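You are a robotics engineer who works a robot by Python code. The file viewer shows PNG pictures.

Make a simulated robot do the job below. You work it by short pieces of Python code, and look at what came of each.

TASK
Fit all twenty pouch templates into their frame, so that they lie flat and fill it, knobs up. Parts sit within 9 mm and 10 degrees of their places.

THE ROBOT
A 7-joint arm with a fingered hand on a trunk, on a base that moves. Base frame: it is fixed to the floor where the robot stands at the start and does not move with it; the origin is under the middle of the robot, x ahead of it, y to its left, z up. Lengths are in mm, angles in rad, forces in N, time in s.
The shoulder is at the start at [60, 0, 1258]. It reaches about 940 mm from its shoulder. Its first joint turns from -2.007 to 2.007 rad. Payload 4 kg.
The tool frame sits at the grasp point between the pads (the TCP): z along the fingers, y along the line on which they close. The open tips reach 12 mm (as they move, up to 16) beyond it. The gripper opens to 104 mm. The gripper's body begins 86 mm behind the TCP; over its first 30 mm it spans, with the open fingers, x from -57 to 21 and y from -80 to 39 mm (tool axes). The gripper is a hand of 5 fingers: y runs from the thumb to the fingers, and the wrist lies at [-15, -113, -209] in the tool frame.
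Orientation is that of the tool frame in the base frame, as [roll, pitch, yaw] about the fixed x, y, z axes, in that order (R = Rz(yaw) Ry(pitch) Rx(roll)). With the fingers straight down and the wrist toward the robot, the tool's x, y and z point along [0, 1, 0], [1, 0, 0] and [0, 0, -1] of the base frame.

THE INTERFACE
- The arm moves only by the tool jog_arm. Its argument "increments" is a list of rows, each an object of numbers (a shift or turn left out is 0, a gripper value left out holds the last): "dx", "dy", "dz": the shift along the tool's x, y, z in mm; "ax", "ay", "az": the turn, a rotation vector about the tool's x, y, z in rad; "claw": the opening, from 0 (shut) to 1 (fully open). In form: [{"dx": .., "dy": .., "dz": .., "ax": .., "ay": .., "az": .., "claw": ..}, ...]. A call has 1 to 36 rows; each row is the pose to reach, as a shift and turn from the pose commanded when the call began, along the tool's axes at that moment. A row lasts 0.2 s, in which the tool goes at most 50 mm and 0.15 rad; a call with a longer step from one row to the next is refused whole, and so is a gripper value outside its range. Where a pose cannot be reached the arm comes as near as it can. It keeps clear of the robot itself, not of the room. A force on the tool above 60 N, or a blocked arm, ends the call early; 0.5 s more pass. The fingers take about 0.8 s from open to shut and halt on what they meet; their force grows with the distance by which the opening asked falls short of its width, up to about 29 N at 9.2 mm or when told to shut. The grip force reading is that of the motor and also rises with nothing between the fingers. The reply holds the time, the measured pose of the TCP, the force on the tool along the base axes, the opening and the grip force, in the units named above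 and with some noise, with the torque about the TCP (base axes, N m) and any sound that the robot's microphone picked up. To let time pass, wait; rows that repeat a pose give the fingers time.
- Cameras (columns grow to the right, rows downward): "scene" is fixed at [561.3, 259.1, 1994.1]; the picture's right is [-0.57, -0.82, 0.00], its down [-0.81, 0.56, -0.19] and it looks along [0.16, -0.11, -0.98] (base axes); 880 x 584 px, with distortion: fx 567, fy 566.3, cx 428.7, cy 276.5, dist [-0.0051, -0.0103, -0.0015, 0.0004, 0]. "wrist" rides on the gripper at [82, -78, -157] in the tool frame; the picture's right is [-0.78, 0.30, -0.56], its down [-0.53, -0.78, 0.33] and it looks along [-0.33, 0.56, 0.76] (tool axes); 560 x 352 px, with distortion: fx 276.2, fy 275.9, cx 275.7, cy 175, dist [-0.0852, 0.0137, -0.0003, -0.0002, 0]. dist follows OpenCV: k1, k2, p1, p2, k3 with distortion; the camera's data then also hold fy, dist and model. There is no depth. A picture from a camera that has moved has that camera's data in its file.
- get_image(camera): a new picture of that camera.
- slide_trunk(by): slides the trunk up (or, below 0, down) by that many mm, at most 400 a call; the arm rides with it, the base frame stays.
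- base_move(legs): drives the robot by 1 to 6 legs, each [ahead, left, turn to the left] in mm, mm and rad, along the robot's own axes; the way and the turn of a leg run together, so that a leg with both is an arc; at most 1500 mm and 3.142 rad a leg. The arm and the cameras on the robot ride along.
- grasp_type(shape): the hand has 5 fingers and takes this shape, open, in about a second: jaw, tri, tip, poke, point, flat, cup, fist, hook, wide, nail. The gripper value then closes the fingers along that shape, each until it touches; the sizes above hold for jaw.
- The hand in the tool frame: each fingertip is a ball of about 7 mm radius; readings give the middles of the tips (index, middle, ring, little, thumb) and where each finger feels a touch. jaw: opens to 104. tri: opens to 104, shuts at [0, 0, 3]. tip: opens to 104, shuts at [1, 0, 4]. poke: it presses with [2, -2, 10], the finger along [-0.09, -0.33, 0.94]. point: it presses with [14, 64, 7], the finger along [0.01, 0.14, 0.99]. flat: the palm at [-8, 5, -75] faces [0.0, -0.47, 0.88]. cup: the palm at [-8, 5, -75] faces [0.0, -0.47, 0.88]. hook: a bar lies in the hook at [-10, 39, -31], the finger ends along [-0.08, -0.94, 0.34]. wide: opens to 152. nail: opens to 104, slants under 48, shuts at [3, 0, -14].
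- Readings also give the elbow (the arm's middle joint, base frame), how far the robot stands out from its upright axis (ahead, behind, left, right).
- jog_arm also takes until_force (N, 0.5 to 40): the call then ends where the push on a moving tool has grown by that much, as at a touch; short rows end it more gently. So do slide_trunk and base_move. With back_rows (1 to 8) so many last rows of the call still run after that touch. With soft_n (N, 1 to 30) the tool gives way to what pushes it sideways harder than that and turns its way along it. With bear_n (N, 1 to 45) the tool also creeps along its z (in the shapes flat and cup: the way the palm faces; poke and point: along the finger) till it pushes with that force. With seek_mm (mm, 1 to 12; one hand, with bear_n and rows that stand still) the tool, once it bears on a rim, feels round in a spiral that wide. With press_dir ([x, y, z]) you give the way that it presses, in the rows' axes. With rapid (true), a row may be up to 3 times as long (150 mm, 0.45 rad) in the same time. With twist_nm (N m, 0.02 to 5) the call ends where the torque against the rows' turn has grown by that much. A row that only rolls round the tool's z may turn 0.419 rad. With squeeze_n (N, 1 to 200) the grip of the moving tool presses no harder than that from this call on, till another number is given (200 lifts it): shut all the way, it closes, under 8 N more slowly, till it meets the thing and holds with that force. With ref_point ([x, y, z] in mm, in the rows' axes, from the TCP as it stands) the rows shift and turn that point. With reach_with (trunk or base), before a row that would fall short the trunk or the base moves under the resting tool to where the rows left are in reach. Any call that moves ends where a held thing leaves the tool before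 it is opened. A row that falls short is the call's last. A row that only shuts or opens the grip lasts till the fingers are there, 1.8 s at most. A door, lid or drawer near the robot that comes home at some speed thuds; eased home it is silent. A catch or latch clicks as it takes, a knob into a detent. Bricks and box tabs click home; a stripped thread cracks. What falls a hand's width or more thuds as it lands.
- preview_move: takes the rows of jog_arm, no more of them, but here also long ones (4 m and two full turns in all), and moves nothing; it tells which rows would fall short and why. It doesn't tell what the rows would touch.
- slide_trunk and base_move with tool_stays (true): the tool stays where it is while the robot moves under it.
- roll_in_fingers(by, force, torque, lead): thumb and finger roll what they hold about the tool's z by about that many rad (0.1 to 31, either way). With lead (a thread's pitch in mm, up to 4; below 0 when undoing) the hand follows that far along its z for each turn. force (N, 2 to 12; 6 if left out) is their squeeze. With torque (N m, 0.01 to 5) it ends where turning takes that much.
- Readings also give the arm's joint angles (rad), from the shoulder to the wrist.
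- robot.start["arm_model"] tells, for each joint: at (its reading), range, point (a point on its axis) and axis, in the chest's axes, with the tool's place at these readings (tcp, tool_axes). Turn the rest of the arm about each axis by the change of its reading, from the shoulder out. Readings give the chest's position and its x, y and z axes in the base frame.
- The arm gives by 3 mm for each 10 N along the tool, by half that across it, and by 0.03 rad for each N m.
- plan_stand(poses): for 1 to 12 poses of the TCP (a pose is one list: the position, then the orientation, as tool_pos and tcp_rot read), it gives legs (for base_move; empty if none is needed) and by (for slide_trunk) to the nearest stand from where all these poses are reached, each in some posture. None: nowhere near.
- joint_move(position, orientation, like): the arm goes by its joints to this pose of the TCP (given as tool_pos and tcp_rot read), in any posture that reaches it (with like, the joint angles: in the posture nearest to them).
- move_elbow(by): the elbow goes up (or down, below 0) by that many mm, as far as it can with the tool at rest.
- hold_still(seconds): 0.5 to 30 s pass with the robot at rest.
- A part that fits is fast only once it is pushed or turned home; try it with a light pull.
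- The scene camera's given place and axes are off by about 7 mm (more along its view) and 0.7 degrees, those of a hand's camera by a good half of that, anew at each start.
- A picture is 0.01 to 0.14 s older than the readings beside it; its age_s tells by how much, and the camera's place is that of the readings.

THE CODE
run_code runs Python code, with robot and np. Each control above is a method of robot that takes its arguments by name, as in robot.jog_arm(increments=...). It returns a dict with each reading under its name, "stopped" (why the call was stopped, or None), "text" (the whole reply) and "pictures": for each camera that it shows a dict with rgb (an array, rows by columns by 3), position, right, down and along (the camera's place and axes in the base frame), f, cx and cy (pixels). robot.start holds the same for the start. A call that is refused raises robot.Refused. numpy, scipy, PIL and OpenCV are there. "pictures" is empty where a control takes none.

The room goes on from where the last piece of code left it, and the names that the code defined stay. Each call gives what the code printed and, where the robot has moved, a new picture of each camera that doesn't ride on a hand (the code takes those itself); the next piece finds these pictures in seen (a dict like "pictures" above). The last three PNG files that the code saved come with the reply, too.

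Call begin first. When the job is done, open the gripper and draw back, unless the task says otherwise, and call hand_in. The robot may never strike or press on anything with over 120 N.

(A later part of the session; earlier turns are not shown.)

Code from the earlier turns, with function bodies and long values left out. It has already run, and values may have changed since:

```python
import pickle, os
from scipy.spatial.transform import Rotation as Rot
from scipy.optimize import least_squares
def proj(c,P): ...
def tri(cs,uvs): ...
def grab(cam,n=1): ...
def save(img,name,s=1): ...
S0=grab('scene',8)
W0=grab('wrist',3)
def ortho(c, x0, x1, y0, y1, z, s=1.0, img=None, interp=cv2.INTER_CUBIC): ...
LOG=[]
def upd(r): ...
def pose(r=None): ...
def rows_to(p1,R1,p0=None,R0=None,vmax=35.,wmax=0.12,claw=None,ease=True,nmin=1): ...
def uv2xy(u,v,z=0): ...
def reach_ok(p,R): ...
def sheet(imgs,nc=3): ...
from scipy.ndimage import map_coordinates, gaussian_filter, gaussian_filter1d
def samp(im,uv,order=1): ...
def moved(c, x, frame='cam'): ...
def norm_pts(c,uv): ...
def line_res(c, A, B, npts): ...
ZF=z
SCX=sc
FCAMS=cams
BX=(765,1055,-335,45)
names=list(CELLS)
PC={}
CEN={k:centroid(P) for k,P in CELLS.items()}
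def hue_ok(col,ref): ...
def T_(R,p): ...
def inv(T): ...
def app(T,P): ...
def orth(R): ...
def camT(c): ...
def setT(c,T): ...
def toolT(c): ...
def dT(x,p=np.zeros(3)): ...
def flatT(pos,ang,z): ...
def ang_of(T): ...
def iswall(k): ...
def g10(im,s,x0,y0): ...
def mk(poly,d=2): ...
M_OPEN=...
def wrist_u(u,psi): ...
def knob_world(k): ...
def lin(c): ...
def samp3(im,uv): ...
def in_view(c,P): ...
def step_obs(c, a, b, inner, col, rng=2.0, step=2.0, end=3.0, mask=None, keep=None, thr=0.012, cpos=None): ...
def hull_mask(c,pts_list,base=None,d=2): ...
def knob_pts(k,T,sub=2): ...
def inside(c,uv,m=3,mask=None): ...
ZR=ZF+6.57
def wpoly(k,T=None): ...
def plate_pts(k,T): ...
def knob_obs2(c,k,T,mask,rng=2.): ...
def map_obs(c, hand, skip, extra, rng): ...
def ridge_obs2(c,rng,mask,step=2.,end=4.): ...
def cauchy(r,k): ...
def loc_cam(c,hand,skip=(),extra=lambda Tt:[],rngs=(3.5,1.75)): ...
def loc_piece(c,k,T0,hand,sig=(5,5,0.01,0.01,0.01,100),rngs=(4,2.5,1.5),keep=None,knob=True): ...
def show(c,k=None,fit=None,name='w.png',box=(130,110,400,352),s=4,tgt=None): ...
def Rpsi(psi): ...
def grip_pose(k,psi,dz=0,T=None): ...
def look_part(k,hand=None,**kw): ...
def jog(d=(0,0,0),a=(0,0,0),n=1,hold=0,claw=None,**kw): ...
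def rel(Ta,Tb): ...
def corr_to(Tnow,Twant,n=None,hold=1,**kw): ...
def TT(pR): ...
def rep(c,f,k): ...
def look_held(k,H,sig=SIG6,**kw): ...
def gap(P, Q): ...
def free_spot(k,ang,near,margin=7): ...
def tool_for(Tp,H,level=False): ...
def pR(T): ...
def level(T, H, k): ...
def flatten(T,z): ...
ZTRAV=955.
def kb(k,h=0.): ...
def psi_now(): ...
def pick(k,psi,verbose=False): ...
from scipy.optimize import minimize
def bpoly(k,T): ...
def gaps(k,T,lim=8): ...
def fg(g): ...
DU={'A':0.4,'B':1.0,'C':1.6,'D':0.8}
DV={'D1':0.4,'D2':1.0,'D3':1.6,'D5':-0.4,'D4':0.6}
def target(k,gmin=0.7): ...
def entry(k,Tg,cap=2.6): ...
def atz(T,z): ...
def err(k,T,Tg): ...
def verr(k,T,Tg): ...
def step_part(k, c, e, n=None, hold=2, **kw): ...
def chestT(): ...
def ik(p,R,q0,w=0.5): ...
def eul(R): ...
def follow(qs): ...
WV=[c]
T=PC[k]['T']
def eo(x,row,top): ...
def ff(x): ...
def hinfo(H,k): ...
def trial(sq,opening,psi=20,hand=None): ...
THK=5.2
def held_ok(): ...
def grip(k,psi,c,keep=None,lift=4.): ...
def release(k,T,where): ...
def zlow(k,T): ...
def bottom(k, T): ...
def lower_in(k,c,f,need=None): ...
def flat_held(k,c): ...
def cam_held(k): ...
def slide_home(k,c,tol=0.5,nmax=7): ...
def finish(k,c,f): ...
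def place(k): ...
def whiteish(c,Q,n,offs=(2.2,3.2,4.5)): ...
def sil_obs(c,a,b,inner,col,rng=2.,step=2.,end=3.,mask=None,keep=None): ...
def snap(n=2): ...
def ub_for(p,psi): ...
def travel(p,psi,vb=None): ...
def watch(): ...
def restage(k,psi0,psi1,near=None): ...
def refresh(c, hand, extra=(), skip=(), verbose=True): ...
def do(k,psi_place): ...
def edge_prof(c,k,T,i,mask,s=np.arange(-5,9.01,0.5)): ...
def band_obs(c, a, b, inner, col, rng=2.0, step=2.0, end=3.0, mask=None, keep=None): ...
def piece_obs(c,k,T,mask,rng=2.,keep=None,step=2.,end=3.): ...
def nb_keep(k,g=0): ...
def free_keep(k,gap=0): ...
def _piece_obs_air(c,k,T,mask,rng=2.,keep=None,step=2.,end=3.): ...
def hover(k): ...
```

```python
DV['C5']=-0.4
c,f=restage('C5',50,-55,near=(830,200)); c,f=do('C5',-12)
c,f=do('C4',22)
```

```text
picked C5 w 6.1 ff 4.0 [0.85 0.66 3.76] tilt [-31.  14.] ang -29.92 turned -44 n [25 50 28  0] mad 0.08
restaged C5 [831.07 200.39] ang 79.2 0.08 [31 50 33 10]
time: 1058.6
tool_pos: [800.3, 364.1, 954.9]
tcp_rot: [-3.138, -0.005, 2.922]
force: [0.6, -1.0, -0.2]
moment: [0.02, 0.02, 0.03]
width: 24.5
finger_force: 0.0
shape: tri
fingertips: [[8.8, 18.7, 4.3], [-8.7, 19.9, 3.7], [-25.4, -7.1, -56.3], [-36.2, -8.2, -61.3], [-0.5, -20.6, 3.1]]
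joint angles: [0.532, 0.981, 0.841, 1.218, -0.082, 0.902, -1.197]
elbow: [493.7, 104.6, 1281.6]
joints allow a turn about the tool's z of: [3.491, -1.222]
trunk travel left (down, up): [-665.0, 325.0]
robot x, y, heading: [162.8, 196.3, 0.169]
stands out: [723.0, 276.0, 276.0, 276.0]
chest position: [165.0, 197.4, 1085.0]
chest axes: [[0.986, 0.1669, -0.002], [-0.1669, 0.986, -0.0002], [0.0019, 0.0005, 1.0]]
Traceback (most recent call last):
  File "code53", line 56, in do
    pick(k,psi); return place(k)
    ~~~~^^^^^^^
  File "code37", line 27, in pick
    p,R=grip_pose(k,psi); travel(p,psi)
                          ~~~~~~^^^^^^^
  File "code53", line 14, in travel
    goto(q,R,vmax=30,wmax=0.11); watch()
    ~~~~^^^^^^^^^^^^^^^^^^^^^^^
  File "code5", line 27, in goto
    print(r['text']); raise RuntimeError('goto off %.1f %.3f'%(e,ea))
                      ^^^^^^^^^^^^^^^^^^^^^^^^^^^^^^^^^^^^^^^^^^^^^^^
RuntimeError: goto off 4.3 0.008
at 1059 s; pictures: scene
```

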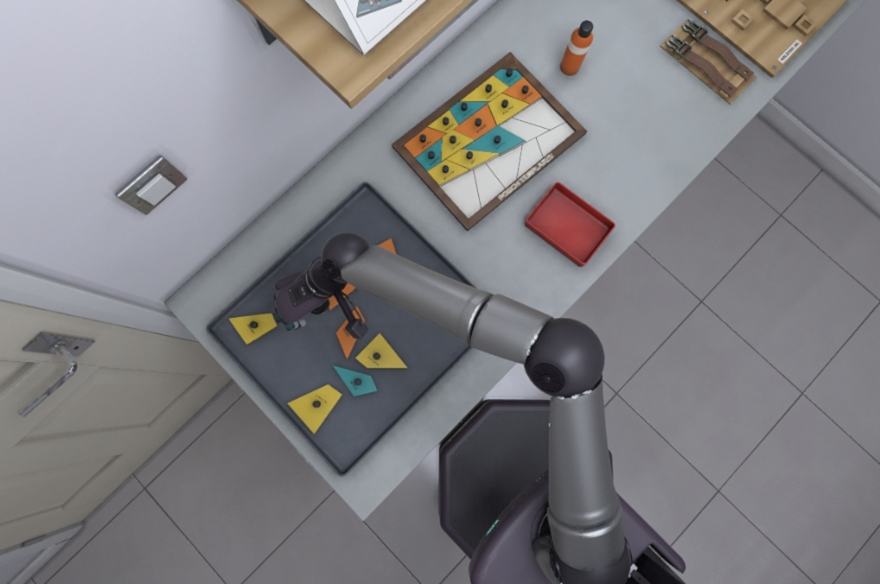

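```python
def goto(p1,R1=None,check=True,**kw):
    jk={k:kw.pop(k) for k in list(kw) if k in('until_force','squeeze_n','reach_with','soft_n','bear_n')}
    if R1 is None: R1=pose()[1]
    for attempt in range(2):
        rows=rows_to(p1,R1,**kw); assert len(rows)<=36,len(rows)
        r=upd(robot.jog_arm(increments=rows,**jk))
        p,R=pose(); e=np.linalg.norm(p-p1); ea=Rot.from_matrix(R.T@R1).magnitude()
        if r['stopped'] or e>8 or ea>0.03 or e<4: break
    if check and (r['stopped'] or e>4.5 or ea>0.03):
        print(r['text']); raise RuntimeError('goto off %.1f %.3f'%(e,ea))
    return r
c,f=do('C5',-12)
c,f=do('C4',22)
```

```text
picked C5 w 4.0 ff 3.6 [-0.77  1.59  2.28] tilt [13. -3.] ang 88.41 turned -8 n [ 4 26 53 22] mad 0.07
  refreshed {'A2': 0.43, 'A3': 0.41, 'A4': 0.34, 'A5': 1.53, 'B2': 0.34, 'B4': 0.48, 'C3': 0.46}
target C5 psi -11 [ 1.62 -0.26] -0.01 deg {'w1': 0.88, 'B4': 0.7, 'B5': 0.71} entry [-1.86  1.54] {'w1': 2.58, 'B4': 2.58, 'B5': 2.6}
  hover [ -2.5   3.    0.  -10.7] dz -24.2 gap -1.05 n [ 4 21 48  8] mad 0.07 tilt [-1. 25.] (759, 0.17)
  hover [ 0.8  0.   0.  33.7] dz -0.3 gap 1.53 n [ 5 26 84 11] mad 0.12 tilt [14. 31.] (705, 0.11)
  hover [-0.3 -0.2  0.   5. ] dz -0.1 gap 2.08 n [ 5 26 85 19] mad 0.09 tilt [15. 20.] (703, 0.14)
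  down: left 0.5 F [0.7, -0.2, 0.0] stopped
  slide [  1.5  -2.4  -0.  -23.5] verr 4.24 n [ 4 17 52 22] mad 0.12 F [0.7, -0.2, 0.0]
  slide [ 0.4 -0.1  0.  -7.7] verr 0.90 n [ 4 25 51 22] mad 0.08 F [-0.5, 1.0, 1.6]
  slide [ 0.3  0.6  0.1 -0.5] verr 0.71 n [ 4 25 52 22] mad 0.1 F [-0.7, 0.3, 0.6]
  slide [-0.3  0.3 -0.   5.6] verr 0.79 n [ 5  1 53 22] mad 0.12 F [-0.9, 0.4, 0.3]
  slide [-0.3 -0.3  0.   7.4] verr 0.67 n [ 5  8 53 22] mad 0.11 F [1.0, 0.8, 0.3]
  slide [-0.   0.1  0.1  7.6] verr 0.57 n [ 5 25 53 22] mad 0.12 F [-0.3, 0.1, 2.2]
placed C5 release shift [ 0.1  0.1 -0.   2. ] off cell [ 1.73 -0.27] -0.33 deg verr 0.45 {'w1': 0.7, 'B4': 0.38, 'B5': 0.74} n [19 27 53 22] mad 0.14
picked C4 w 8.6 ff 4.0 [-0.25  1.19  2.63] tilt [ 1. 16.] ang 124.68 turned -49 n [20  0 30 35] mad 0.12
  refreshed {'B2': 0.18, 'B3': 1.69, 'C1': 0.26, 'C2': 0.97, 'C3': 0.35}
target C4 psi 25 [1.62 0.09] 0.01 deg {'B3': 6.5, 'B4': 0.8, 'C3': 0.7, 'C5': 1.8} entry [-6.84 -4.48] {'B4': 7.6, 'C3': 2.16, 'C5': 2.17}
  hover [-5.7 -2.3  0.   9.9] dz -24.5 gap 0.91 n [13  0 28 22] mad 0.08 tilt [ 13. -10.] (767, 0.12)
  hover [-0.3 -0.2  0.  -5.2] dz -0.2 gap 1.89 n [22  0 38 69] mad 0.14 tilt [ 13. -15.] (644, 0.08)
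  down: left -0.3 F [-0.5, 0.0, -0.3] stopped
  slide [  6.    5.4   0.  -10.2] verr 8.34 n [20  0 29 34] mad 0.08 F [-0.5, 0.0, -0.3]
  slide [  0.8   0.6   0.  -32.2] verr 1.98 n [18  0 30 34] mad 0.1 F [-0.6, 0.1, 0.7]
  slide [ -1.1  -1.   -0.  -10.3] verr 1.70 n [19  0 31 34] mad 0.05 F [0.1, -0.7, -1.1]
  slide [ 0.4 -0.5  0.   6.5] verr 1.05 n [19  0 30 34] mad 0.07 F [0.0, 0.5, 0.5]
  slide [ 0.5 -0.5  0.   8.8] verr 1.19 n [19  0 30 34] mad 0.07 F [0.1, -0.4, 0.5]
  slide [ 0.4 -0.3  0.  10.5] verr 1.11 n [19  0 31 34] mad 0.07 F [0.2, 1.0, 0.8]
  slide [ 0.   0.4  0.  15.7] verr 1.05 n [20  0 30 34] mad 0.07 F [-0.4, 1.0, 0.8]
  slide [ -0.   -0.1   0.  -10. ] verr 0.55 n [19  0 29 34] mad 0.05 F [-0.2, -0.3, -0.1]
placed C4 release shift [-0.   0.1 -0.  -0.5] off cell [1.64 0.23] 0.56 deg verr 0.59 {'B3': 6.13, 'B4': 0.83, 'C3': 0.66, 'C5': 1.4} n [22  3 41 34] mad 0.1
at 1138 s; pictures: scene, C5.png, C4.png
```

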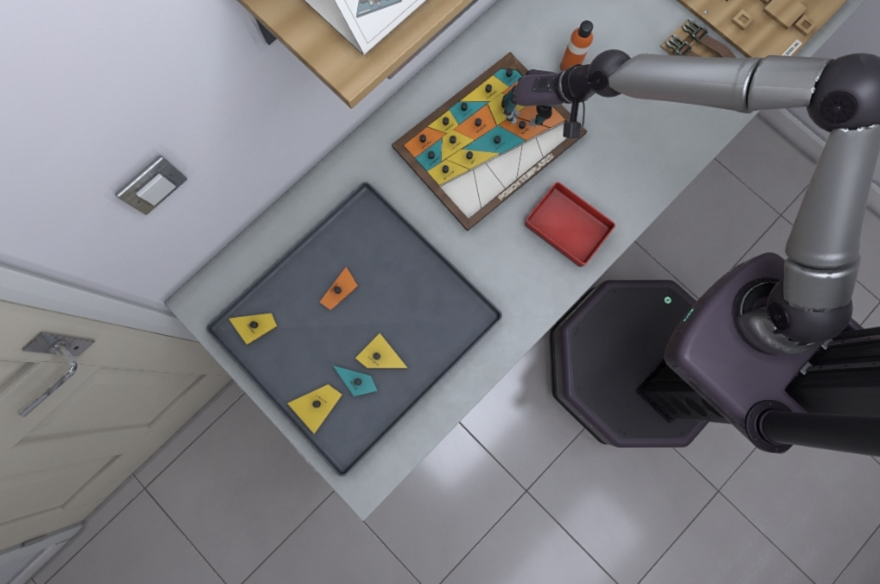

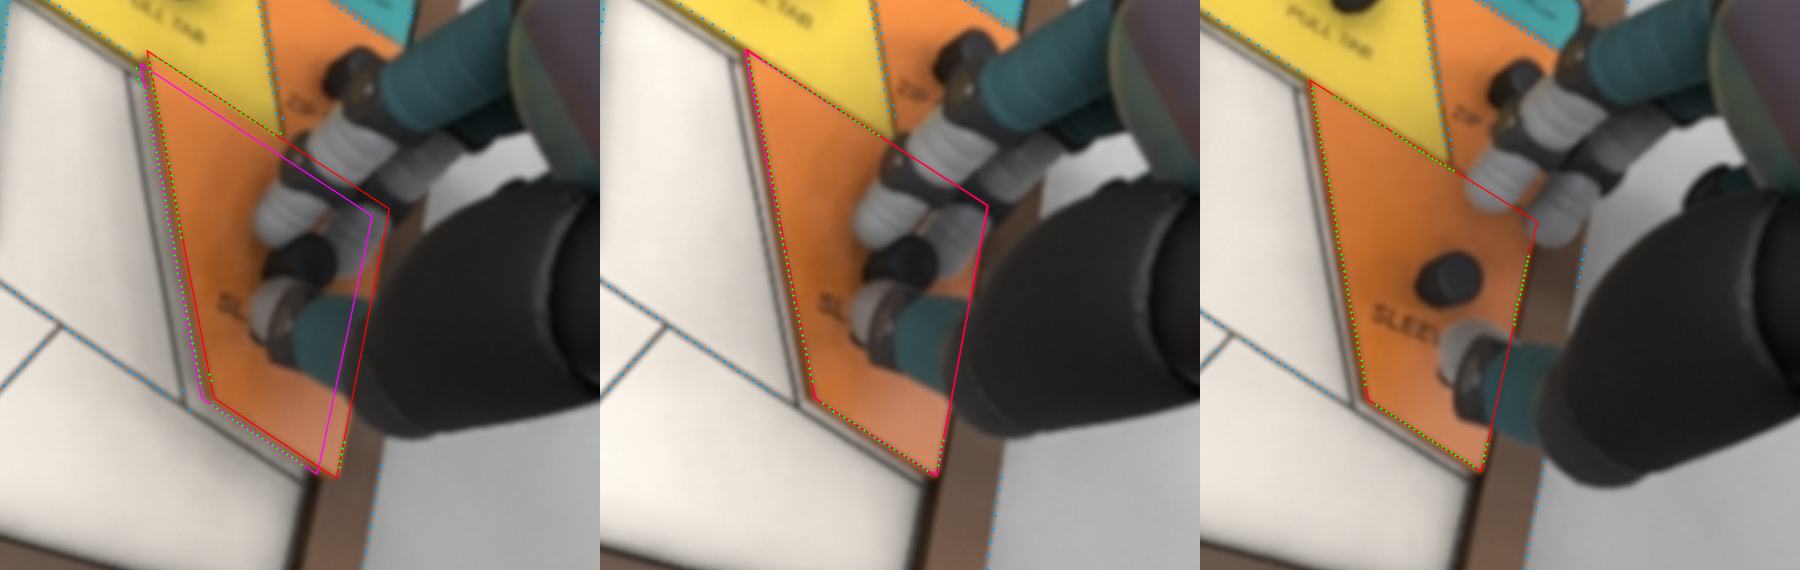

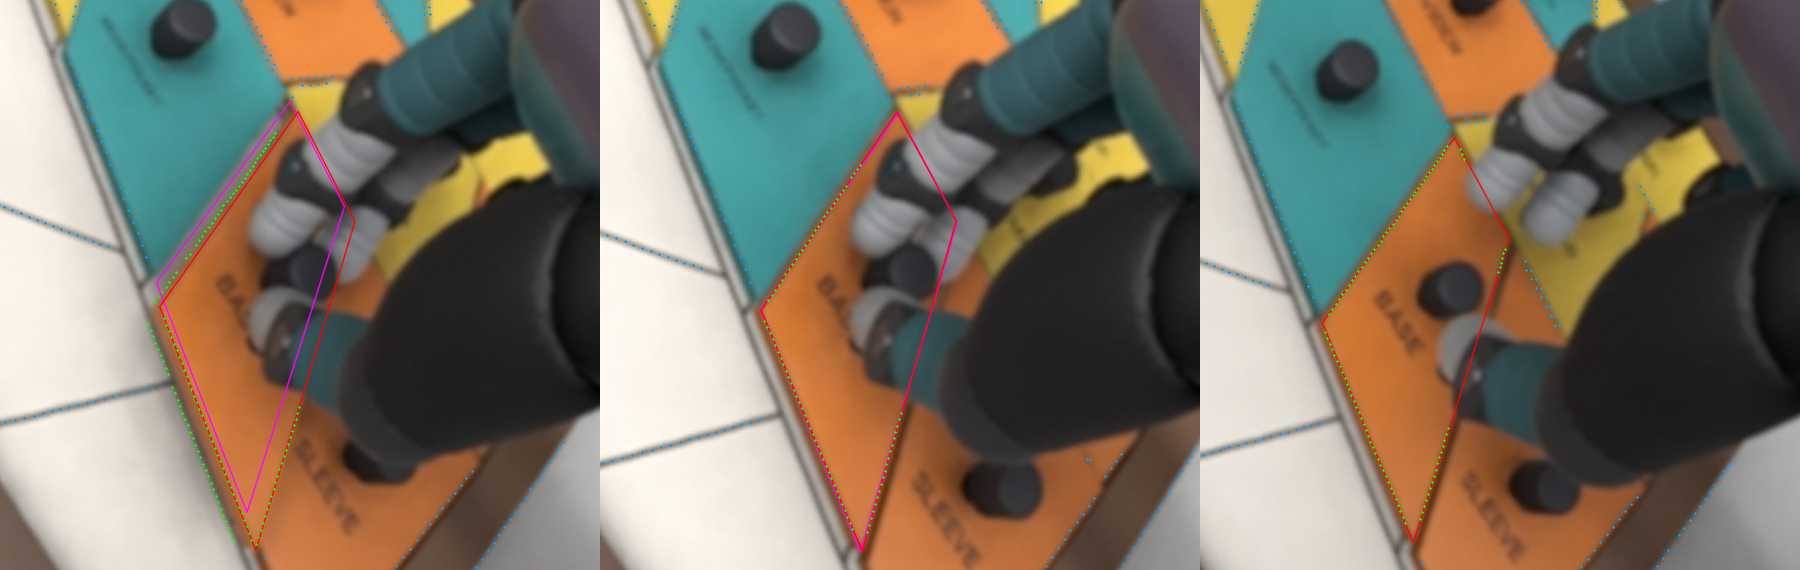

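```python
print('poster corner',tri([W0,FCAMS[1]],[(447.5,165),(406,122.5)]),'elbow min y',min(r['elbow'][1] for r in LOG),'min z',min(r['elbow'][2] for r in LOG))
def survey(poses):
    out=[]
    for u,v,z,psi in poses:
        p=uv2xy(u,v,z); p0=pose()[0]
        if p0[2]<ZTRAV-8: goto([p0[0],p0[1],ZTRAV],vmax=20)
        assert reach_ok(p,Rpsi(psi)); goto(p,Rpsi(psi),vmax=30); watch(); out.append(snap(3))
    return out
def joint_fit(cs,rounds=3):
    cams=None
    for it in range(rounds):
        cams=[loc_cam(c,M_OPEN,rngs=(2.5,1.5)) for c in cs]; ch={}
        for j in names:
            if PC[j]['where']!='frame': continue
            T0=PC[j]['T']; obs=[]
            for c in cams:
                if np.linalg.norm(T0[:3,3]-c['position'])>360: continue
                if 'km2' not in c: c['km2']=hull_mask(c,[knob_pts(i,PC[i]['T']) for i in names if PC[i]['where']=='frame'],M_OPEN)
                o=piece_obs(c,j,T0,c['km2'],2.); kn=knob_obs2(c,j,T0,M_OPEN)
                if o is not None: obs.append((c,o,kn))
            if not obs: continue
            def f(x):
                T=dT([x[0],x[1],0,0,0,x[2]],T0[:3,3])@T0; r=[cauchy(line_res(c,app(T,o[0]),app(T,o[1]),o[2]),0.3) for c,o,kn in obs]
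                r+=[cauchy((proj(c,app(T,kn[0]))*kn[1]).sum(1)-kn[2],0.4)*0.6 for c,o,kn in obs if kn is not None]
                return np.concatenate(r+[x/[5,5,100]])
            s=least_squares(f,np.zeros(3),method='lm'); x=s.x; PC[j]['T']=dT([x[0],x[1],0,0,0,x[2]],T0[:3,3])@T0; ch[j]=round(float(verr(j,T0,PC[j]['T'])),2); PC[j]['q']=(len(s.fun),round(float(np.median(np.abs(s.fun))),2))
        print(it,ch)
    print([c['info'][:2] for c in cams])
    for j in names:
        if PC[j]['where']=='frame': print(j,(PC[j]['T'][:2,3]-CEN[j]).round(2),'%.2f deg'%np.degrees(ang_of(PC[j]['T'])),PC[j]['q'],fg(gaps(j,PC[j]['T'],4)))
    return cams
travel(uv2xy(860,-340,ZTRAV),0,vb=-300)
SV=survey([(870,-400,965,0),(900,-300,965,15),(880,-250,965,-25),(840,-330,965,-35),(920,-330,975,50),(850,-260,965,20)])
SV=joint_fit(SV)
save(ortho(SV[1],*BX,ZF+THK,3.5),'a.png')
```

```text
poster corner [1032.49 -647.44  934.25] elbow min y -447.2 min z 1190.3
0 {'A1': 0.57, 'A2': 0.18, 'A3': 0.19, 'A4': 0.11, 'A5': 0.55, 'B1': 0.37, 'B2': 0.21, 'B3': 0.55, 'B4': 0.71, 'B5': 0.78, 'C1': 0.19, 'C2': 0.11, 'C3': 0.68, 'C4': 0.18, 'C5': 1.25}
1 {'A1': 0.05, 'A2': 0.04, 'A3': 0.03, 'A4': 0.01, 'A5': 0.06, 'B1': 0.08, 'B2': 0.04, 'B3': 0.05, 'B4': 0.02, 'B5': 0.03, 'C1': 0.05, 'C2': 0.04, 'C3': 0.08, 'C4': 0.02, 'C5': 0.03}
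2 {'A1': 0.03, 'A2': 0.02, 'A3': 0.02, 'A4': 0.02, 'A5': 0.02, 'B1': 0.03, 'B2': 0.02, 'B3': 0.02, 'B4': 0.02, 'B5': 0.02, 'C1': 0.03, 'C2': 0.02, 'C3': 0.02, 'C4': 0.02, 'C5': 0.01}
[(1034, 0.13), (861, 0.15), (719, 0.15), (978, 0.12), (1024, 0.13), (689, 0.1)]
A1 [0.89 0.29] 0.09 deg (637, 0.21) {'w3': 0.34, 'w4': 0.97, 'A2': 1.19, 'B1': 1.06, 'B2': 0.72}
A2 [ 0.34 -0.02] -1.08 deg (437, 0.15) {'w3': 0.23, 'A1': 1.19, 'A3': 1.04, 'B2': 0.07, 'B3': 0.14}
A3 [ 1.52 -0.03] 0.09 deg (415, 0.18) {'w3': -0.16, 'A2': 1.04, 'A4': 1.06, 'B3': 1.67, 'B4': 1.5}
A4 [ 0.61 -0.68] -0.26 deg (358, 0.15) {'w3': 0.41, 'A3': 1.06, 'A5': 1.46, 'B4': 0.44, 'B5': 0.8}
A5 [ 0.96 -0.5 ] -0.56 deg (134, 0.26) {'w1': 0.67, 'w2': 0.11, 'w3': 0.08, 'A4': 1.46, 'B5': 1.77}
B1 [ 1.36 -0.01] 0.11 deg (519, 0.22) {'w4': 1.26, 'A1': 1.06, 'B2': 1.45, 'C1': 1.17}
B2 [ 1.81 -0.54] -0.17 deg (666, 0.1) {'A1': 0.72, 'A2': 0.07, 'B1': 1.45, 'B3': 0.33, 'C1': 1.97, 'C2': 1.31, 'C3': 2.39}
B3 [1.24 0.55] -0.17 deg (578, 0.19) {'A2': 0.14, 'A3': 1.67, 'B2': 0.33, 'B4': 2.24, 'C3': 1.65}
B4 [ 1.56 -0.33] -0.14 deg (473, 0.1) {'A3': 1.5, 'A4': 0.44, 'B3': 2.24, 'B5': 1.1, 'C3': 2.12, 'C4': 1.48, 'C5': 1.17}
B5 [ 0.77 -0.34] -0.71 deg (203, 0.21) {'w1': 0.57, 'A4': 0.8, 'A5': 1.77, 'B4': 1.1, 'C5': 0.15}
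C1 [1.49 0.58] -0.16 deg (519, 0.15) {'w4': 0.7, 'B1': 1.17, 'B2': 1.97, 'C2': 1.24}
C2 [2.03 0.68] 0.46 deg (699, 0.16) {'B2': 1.31, 'C1': 1.24, 'C3': 0.93}
C3 [ 0.95 -0.31] 0.23 deg (760, 0.26) {'B2': 2.39, 'B3': 1.65, 'B4': 2.12, 'C2': 0.93, 'C4': 0.86}
C4 [1.67 0.21] 0.69 deg (446, 0.16) {'B4': 1.48, 'C3': 0.86, 'C5': 2.23}
C5 [ 1.78 -1.27] 0.01 deg (282, 0.17) {'w1': -0.15, 'B4': 1.17, 'B5': 0.15, 'C4': 2.23}
at 1155 s; pictures: scene, a.png
```

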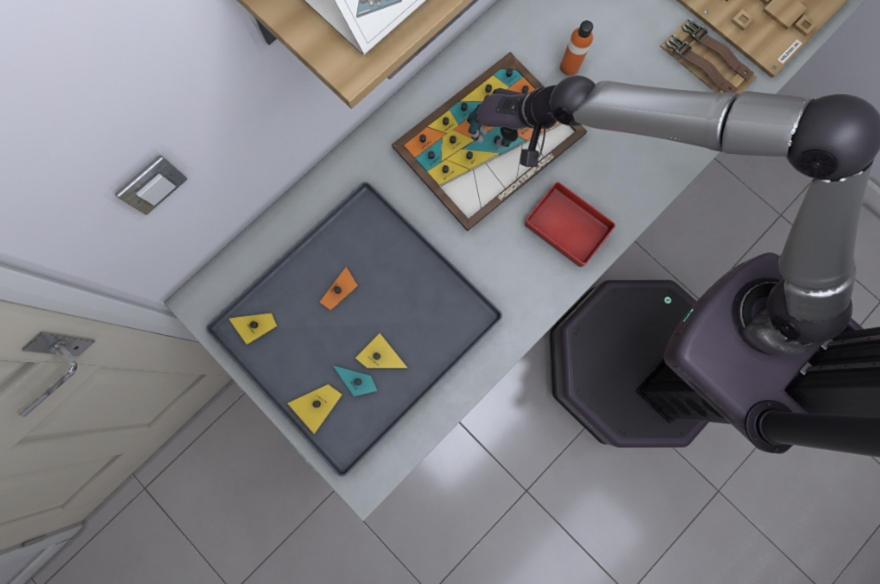

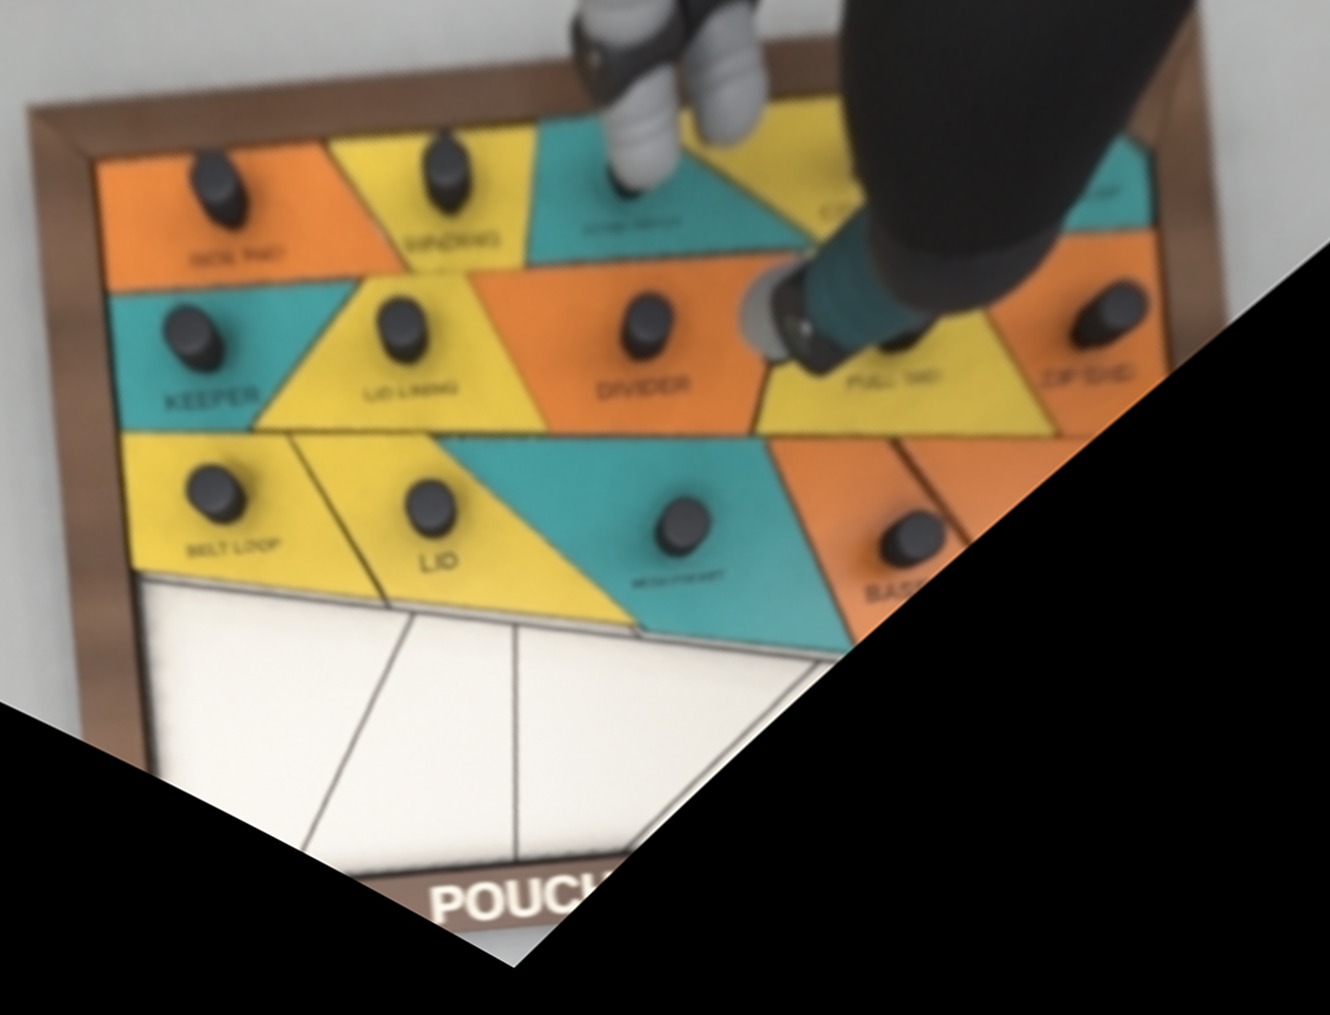

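```python
DV.update({'D5':-0.5,'D4':-1.3,'D3':-2.1,'D2':-2.9,'D1':-0.8}); DU['D']=0.6
def entry(k,Tg,cap=3.0):
    Tf=lambda x:T_(Tg[:3,:3],Tg[:3,3]+[x[0],x[1],0])
    cost=lambda x:0.003*(x@x)+sum(max(0,cap-v)**2 for v in gaps(k,Tf(x)).values())
    return Tf(minimize(cost,np.zeros(2),method='Nelder-Mead',options=dict(initial_simplex=np.r_[np.zeros((1,2)),1.0*np.eye(2)],xatol=0.02,fatol=0.0003)).x)
def refresh(c,hand,extra=(),skip=(),verbose=True):
    m=hull_mask(c,list(extra),hand,3); out={}
    for j in names:
        if PC[j]['where']!='frame' or j in skip or j[0] in 'AB': continue
        P=wpoly(j)
        if not in_view(c,P).all() or inside(c,proj(c,P),3,m).sum()<3 or np.linalg.norm(P.mean(0)-c['position'])>300: continue
        f=loc_piece(c,j,PC[j]['T'],m,sig=(0.3,0.3,0.01,0.01,0.01,8),rngs=(2.5,1.5))
        if f is None or f['mad']>0.25 or f['n'].sum()<30 or (f['n']>6).sum()<3: continue
        out[j]=round(float(verr(j,f['T'],PC[j]['T'])),2); PC[j]['T']=f['T']
    if verbose: print('  refreshed',out)
c,f=restage('D5',-50,50); c,f=do('D5',12)
c,f=do('D4',22)
```

```text
few map points 12
few map points 9
few map points 9
few map points 10
few map points 10
picked D5 w 4.5 ff 3.3 [0.01 1.4  4.46] tilt [-13.  31.] ang -142.81 turned -28 n [16 15  0 24] mad 0.18
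restaged D5 [828.87 300.51] ang -65.3 0.08 [16 24 10 43]
few map points 9
few map points 0
few map points 3
picked D5 w 4.7 ff 3.5 [-0.57  0.09  3.21] tilt [ 6. -2.] ang 110.36 turned 27 n [ 0  7 28 31] mad 0.07
  refreshed {'C2': 0.26, 'C3': 0.82, 'C4': 0.24}
target D5 psi 10 [ 0.64 -0.44] 0.00 deg {'w0': 1.53, 'w1': 0.84, 'C4': 2.32, 'C5': 2.53} entry [0.49 9.38] {'w0': 2.86, 'C4': 2.86, 'C5': 3.14}
  hover [  1.4  11.1   0.  -21.4] dz -24.1 gap -1.14 n [ 0  3 28 53] mad 0.1 tilt [-5. 15.] (732, 0.14)
  hover [-0.5  0.4  0.  33.4] dz 0.3 gap 1.12 n [ 1  0 27 54] mad 0.09 tilt [-2. 29.] (597, 0.1)
  hover [ -0.5   0.6   0.  -10.3] dz 0.1 gap 2.16 n [ 0  0 28 50] mad 0.07 tilt [-7. 34.] (599, 0.1)
  down: left 0.8 F [-0.3, 0.4, 0.8] stopped
  slide [ -1.1 -10.2   0.   -3.2] verr 10.33 n [ 0  7 14 39] mad 0.08 F [-0.3, 0.4, 0.8]
  slide [ 0.3 -1.4  0.  -6.7] verr 1.64 n [ 0  7 14 39] mad 0.11 F [0.3, -0.6, 0.2]
  slide [-0.2 -1.1 -0.  -8. ] verr 1.31 n [ 0  7 14 37] mad 0.07 F [-0.2, -0.4, 0.3]
  slide [ 0.3 -1.1 -0.  -3.1] verr 1.22 n [ 0  8 14 38] mad 0.1 F [0.0, -0.6, -0.9]
  slide [ 0.3 -1.1 -0.   1.4] verr 1.13 n [ 0  8 14 36] mad 0.08 F [-1.1, 2.4, 1.2]
  slide [-0.  -1.   0.   3.4] verr 1.08 n [ 0  8 14 35] mad 0.08 F [-1.1, 3.4, 0.3]
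  slide [ 0.  -1.   0.   1.4] verr 1.05 n [ 0  8 14 35] mad 0.06 F [-1.0, 2.5, 1.0]
  slide [-0.3 -0.9  0.   2.7] verr 1.03 n [ 0  8 14 37] mad 0.1 F [-0.5, 4.5, 0.9]
placed D5 release shift [-0.6  0.2  0.   2. ] off cell [0.28 0.7 ] -0.04 deg verr 1.21 {'w0': 1.24, 'w1': 2.0, 'C4': 2.79, 'C5': 3.03} n [ 0 26 14 41] mad 0.1
picked D4 w 3.9 ff 4.1 [-0.74  1.38  3.68] tilt [3. 0.] ang 125.55 turned -68 n [ 0  0 18 20] mad 0.05
  refreshed {'C2': 0.26}
target D4 psi 26 [ 0.96 -0.42] -0.04 deg {'w0': 2.04, 'C3': 1.7, 'C4': 1.88, 'D5': 0.69} entry [-0.06  9.85] {'w0': 2.85, 'C3': 2.85, 'C4': 3.11}
  hover [  0.1   9.7   0.  -14. ] dz -25.9 gap 0.52 n [ 3  0 30 63] mad 0.09 tilt [-1.  8.] (624, 0.11)
  hover [-0.2  0.1  0.  -6.4] dz -1.3 gap 2.68 n [ 3  0 30 90] mad 0.07 tilt [18. 10.] (594, 0.1)
  down: left -0.1 F [-0.5, -0.4, 0.0] stopped
  slide [ 0.5 -9.4 -0.  -3.7] verr 9.54 n [ 1  0 29 44] mad 0.06 F [-0.5, -0.4, 0.0]
  slide [ -0.9  -1.8  -0.  -30. ] verr 3.09 n [ 2  0 29 44] mad 0.06 F [0.4, 0.1, 0.2]
  slide [ 0.5  0.3 -0.  -8.2] verr 1.11 n [ 1  0 28 45] mad 0.05 F [-0.6, 0.9, 2.3]
  slide [ 0.4 -0.1 -0.  19.3] verr 1.08 n [ 1  0 30 45] mad 0.08 F [-0.5, -0.2, 0.5]
  slide [ 0.3 -0.  -0.  14.5] verr 0.87 n [ 1  0 30 45] mad 0.07 F [-0.9, 0.6, -0.4]
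  slide [-0.3  0.2 -0.   4.9] verr 0.61 n [ 2  0 30 44] mad 0.06 F [-0.3, 0.4, 0.5]
placed D4 release shift [ 0.4  0.1 -0.   3.4] off cell [ 1.68 -0.55] -0.13 deg verr 0.80 {'w0': 2.71, 'C3': 0.98, 'C4': 1.17, 'D5': 0.73} n [ 5 13 44 44] mad 0.1
at 1272 s; pictures: scene, D5.png, D4.png
```

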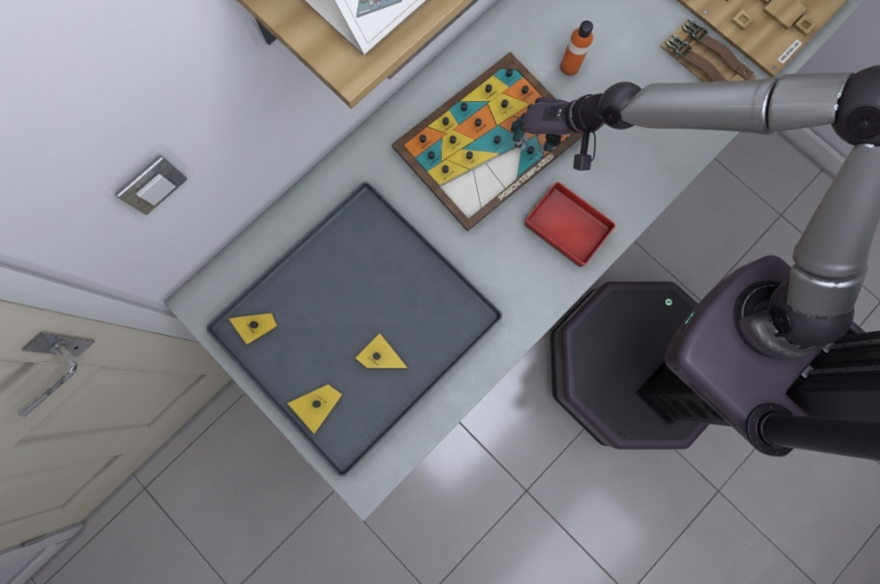

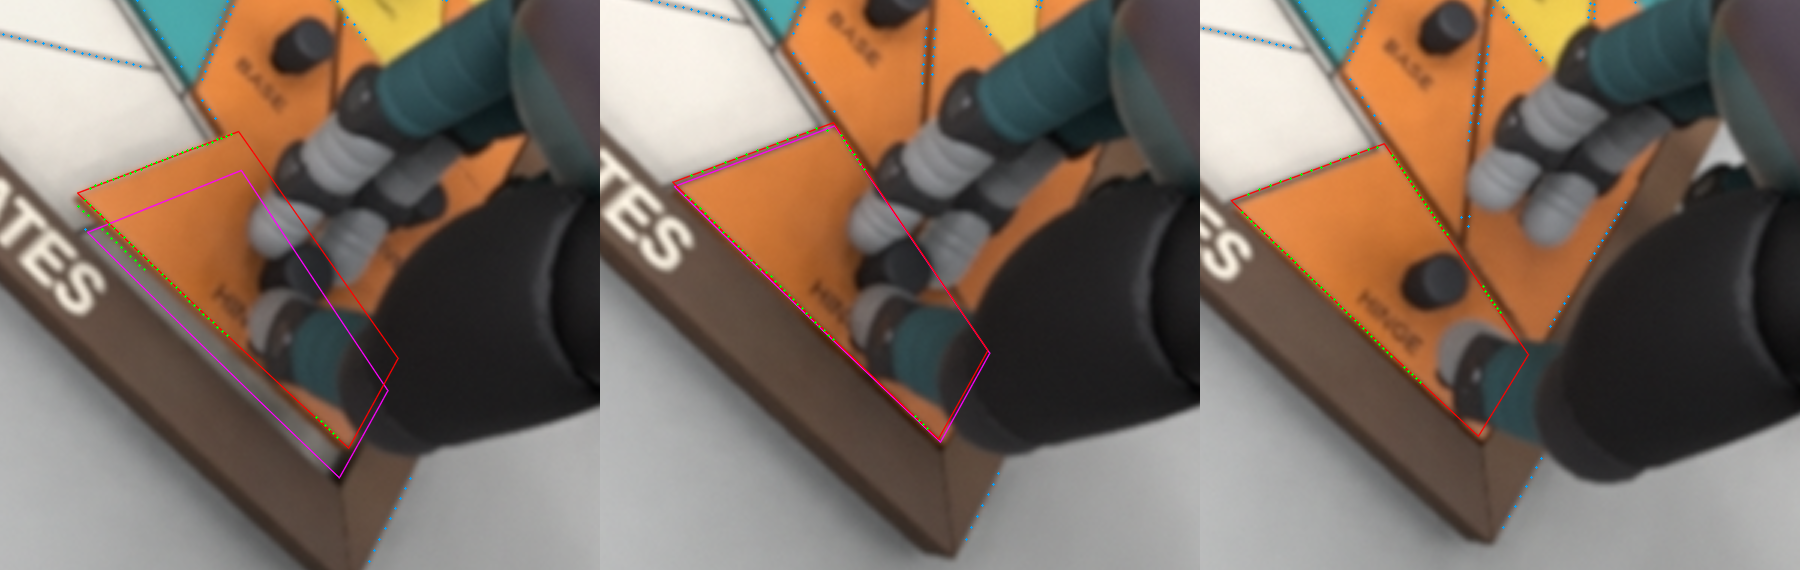

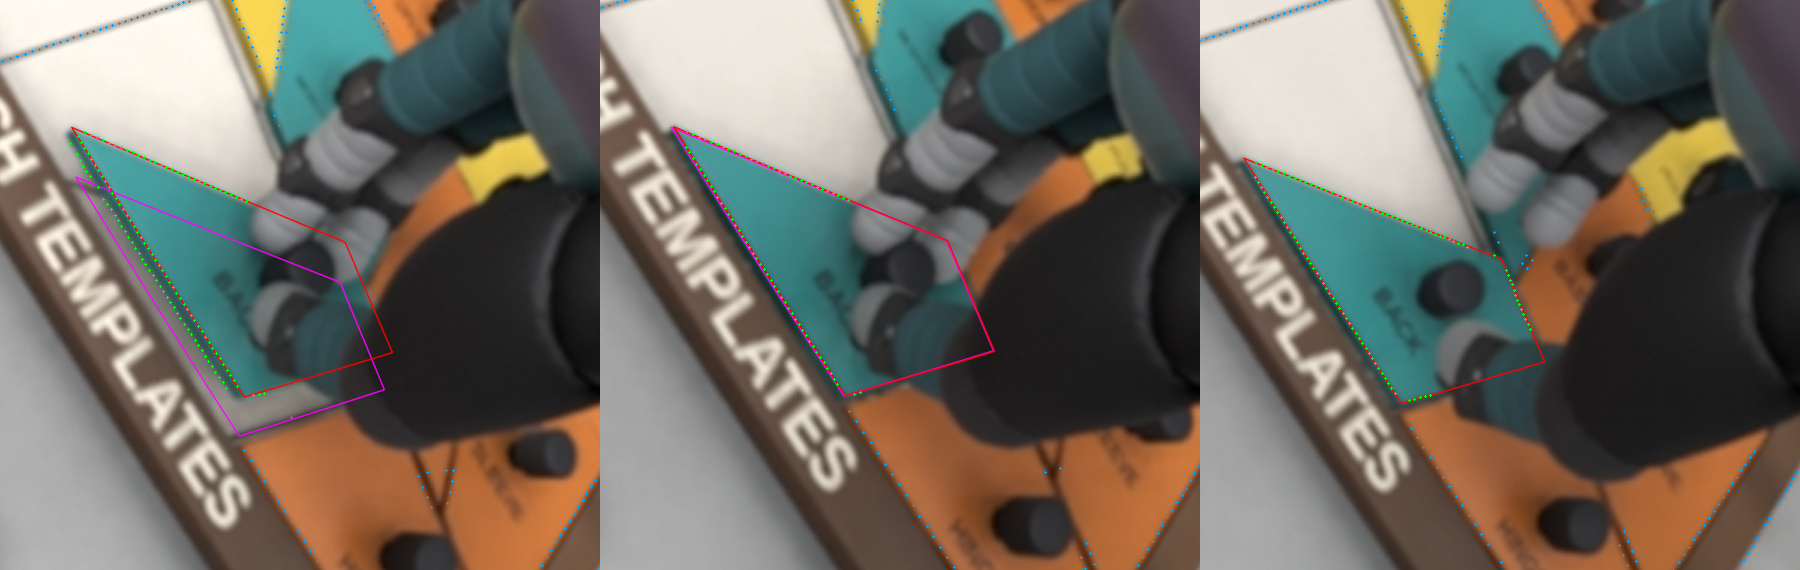

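```python
def chroma_obs(c,a,b,inner,col,rng=2.,step=2.,end=3.,mask=None,keep=None):
    Z=np.zeros((0,2)); Ln=np.linalg.norm(b-a); t=np.arange(end,Ln-end,step)/Ln
    P=a+(b-a)*t[:,None]; P=P[in_view(c,P)]
    if keep is not None and len(P): P=P[keep(P)]
    if len(P)==0: return Z
    uv=proj(c,P); m=inside(c,uv,3,mask); P=P[m]; uv=uv[m]
    if len(P)==0: return Z
    d=proj(c,P+(b-a)/Ln)-uv; d/=np.linalg.norm(d,axis=1)[:,None]; n=np.c_[-d[:,1],d[:,0]]
    if ((proj(c,P+(inner-P)*0.01)-uv)*n).sum()>0: n=-n
    Wh=np.array([1,.95,.87]); i0=int(np.argmin(col)); i1=1 if i0==0 else 0; key='sat%d'%i0
    if key not in c: c[key]=(lin(c)[...,i1]/Wh[i1]-lin(c)[...,i0]/Wh[i0]).astype(np.float32)
    s=np.arange(-rng-3,rng+3.01,0.25); G=uv[:,None]+n[:,None]*s[None,:,None]
    pr=sum(samp(c[key],G+d[:,None]*k) for k in(-1,0,1))/3; g=-gaussian_filter1d(pr,2.5,axis=1,order=1,mode='nearest')*4
    k=g[:,12:-12].argmax(1)+12; ar=np.arange(len(P)); y0,y1,y2=g[ar,k-1],g[ar,k],g[ar,k+1]
    off=s[k]+0.25*np.clip(0.5*(y0-y2)/np.minimum(y0-2*y1+y2,-1e-9),-1,1); Q=uv+n*off[:,None]
    ok=(k>12)&(k<len(s)-13)&(y1>0.12*pr[:,2])&(pr[:,2]>0.03)&inside(c,Q,3,mask)&inside(c,Q+3*n,1,mask)&inside(c,Q-2*n,1,mask)&whiteish(c,Q,n,(3,4.5,6))&hue_ok(samp3(c['rgb'],Q-3*n),col)
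    return Q[ok]
def edge_geom(c,k,T,i):
    P3=wpoly(k,T); a,b=P3[i],P3[(i+1)%len(P3)]; nz=T[:3,2]; n=np.cross(b-a,nz); n/=np.linalg.norm(n); m=(a+b)/2; v=c['position']-m
    return a,b,P3.mean(0),(v@n)/(v@nz)
T1=atz(T,ZF+THK); T1=dT([0.28,-0.42,0,0,0,-2],T1[:3,3])@T1
tests=[(c_,'A1',T1) for c_ in WV]
for c_,j,Tj in tests:
    m=hull_mask(c_,[knob_pts(j,Tj)],M_OPEN); o=[]
    for i in range(4):
        a,b,ce,sl=edge_geom(c_,j,Tj,i); Q=chroma_obs(c_,a,b,ce,PC[j]['col'],mask=m)
        if len(Q)>3: o.append((i,round(float(sl),2),len(Q),round(float(np.median(line_res(c_,np.tile(a,(len(Q),1)),np.tile(b,(len(Q),1)),norm_pts(c_,Q)))),2)))
    print(o)
SV=survey([(830,-420,965,0),(800,-330,965,-30),(860,-370,965,45),(830,-290,965,15)])
for c_ in SV:
    cc=loc_cam(c_,M_OPEN); print(cc['info'])
goto(uv2xy(700,-330,1000),Rpsi(0)); S1=grab('scene',4)
a=ortho(moved(S0,SCX),*BX,ZR,3); b=ortho(moved(S1,SCX),*BX,ZR,3)
save(sheet([b,np.stack([a.mean(2),b.mean(2),b.mean(2)],-1)],1),'a.png',0.8)
```

```text
[(0, -0.6, 6, 0.58), (1, -0.62, 22, 0.42), (2, 0.01, 16, 0.57), (3, 0.44, 40, -0.02)]
[(0, -0.19, 20, -0.01), (1, -0.53, 20, 0.29), (2, -0.38, 16, 0.68), (3, 0.34, 40, -0.03)]
[(0, -0.49, 8, 0.38), (1, -0.56, 25, 0.38), (2, -0.06, 16, 0.55), (3, 0.38, 40, -0.06)]
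[(0, -0.64, 11, 0.5), (1, -0.37, 29, 0.31), (2, 0.22, 16, -0.17), (3, 0.21, 29, 0.02)]
[(0, -0.55, 20, 0.34), (1, -0.05, 28, -0.23), (2, 0.31, 16, -0.19), (3, -0.12, 40, 0.4)]
(1054, 0.16, array([-0.6,  0. ,  0.7,  0.7,  0.8,  0.1]))
(1046, 0.15, array([-0.3, -0. ,  0.5,  0.7, -1.2,  0.8]))
(945, 0.15, array([ 0.4,  0.1, -0.4,  0.6,  0.6, -1.8]))
(769, 0.11, array([-0. , -0.4, -0.1, -0.1, -0.3, -0.8]))
at 1284 s; pictures: scene, a.png
```

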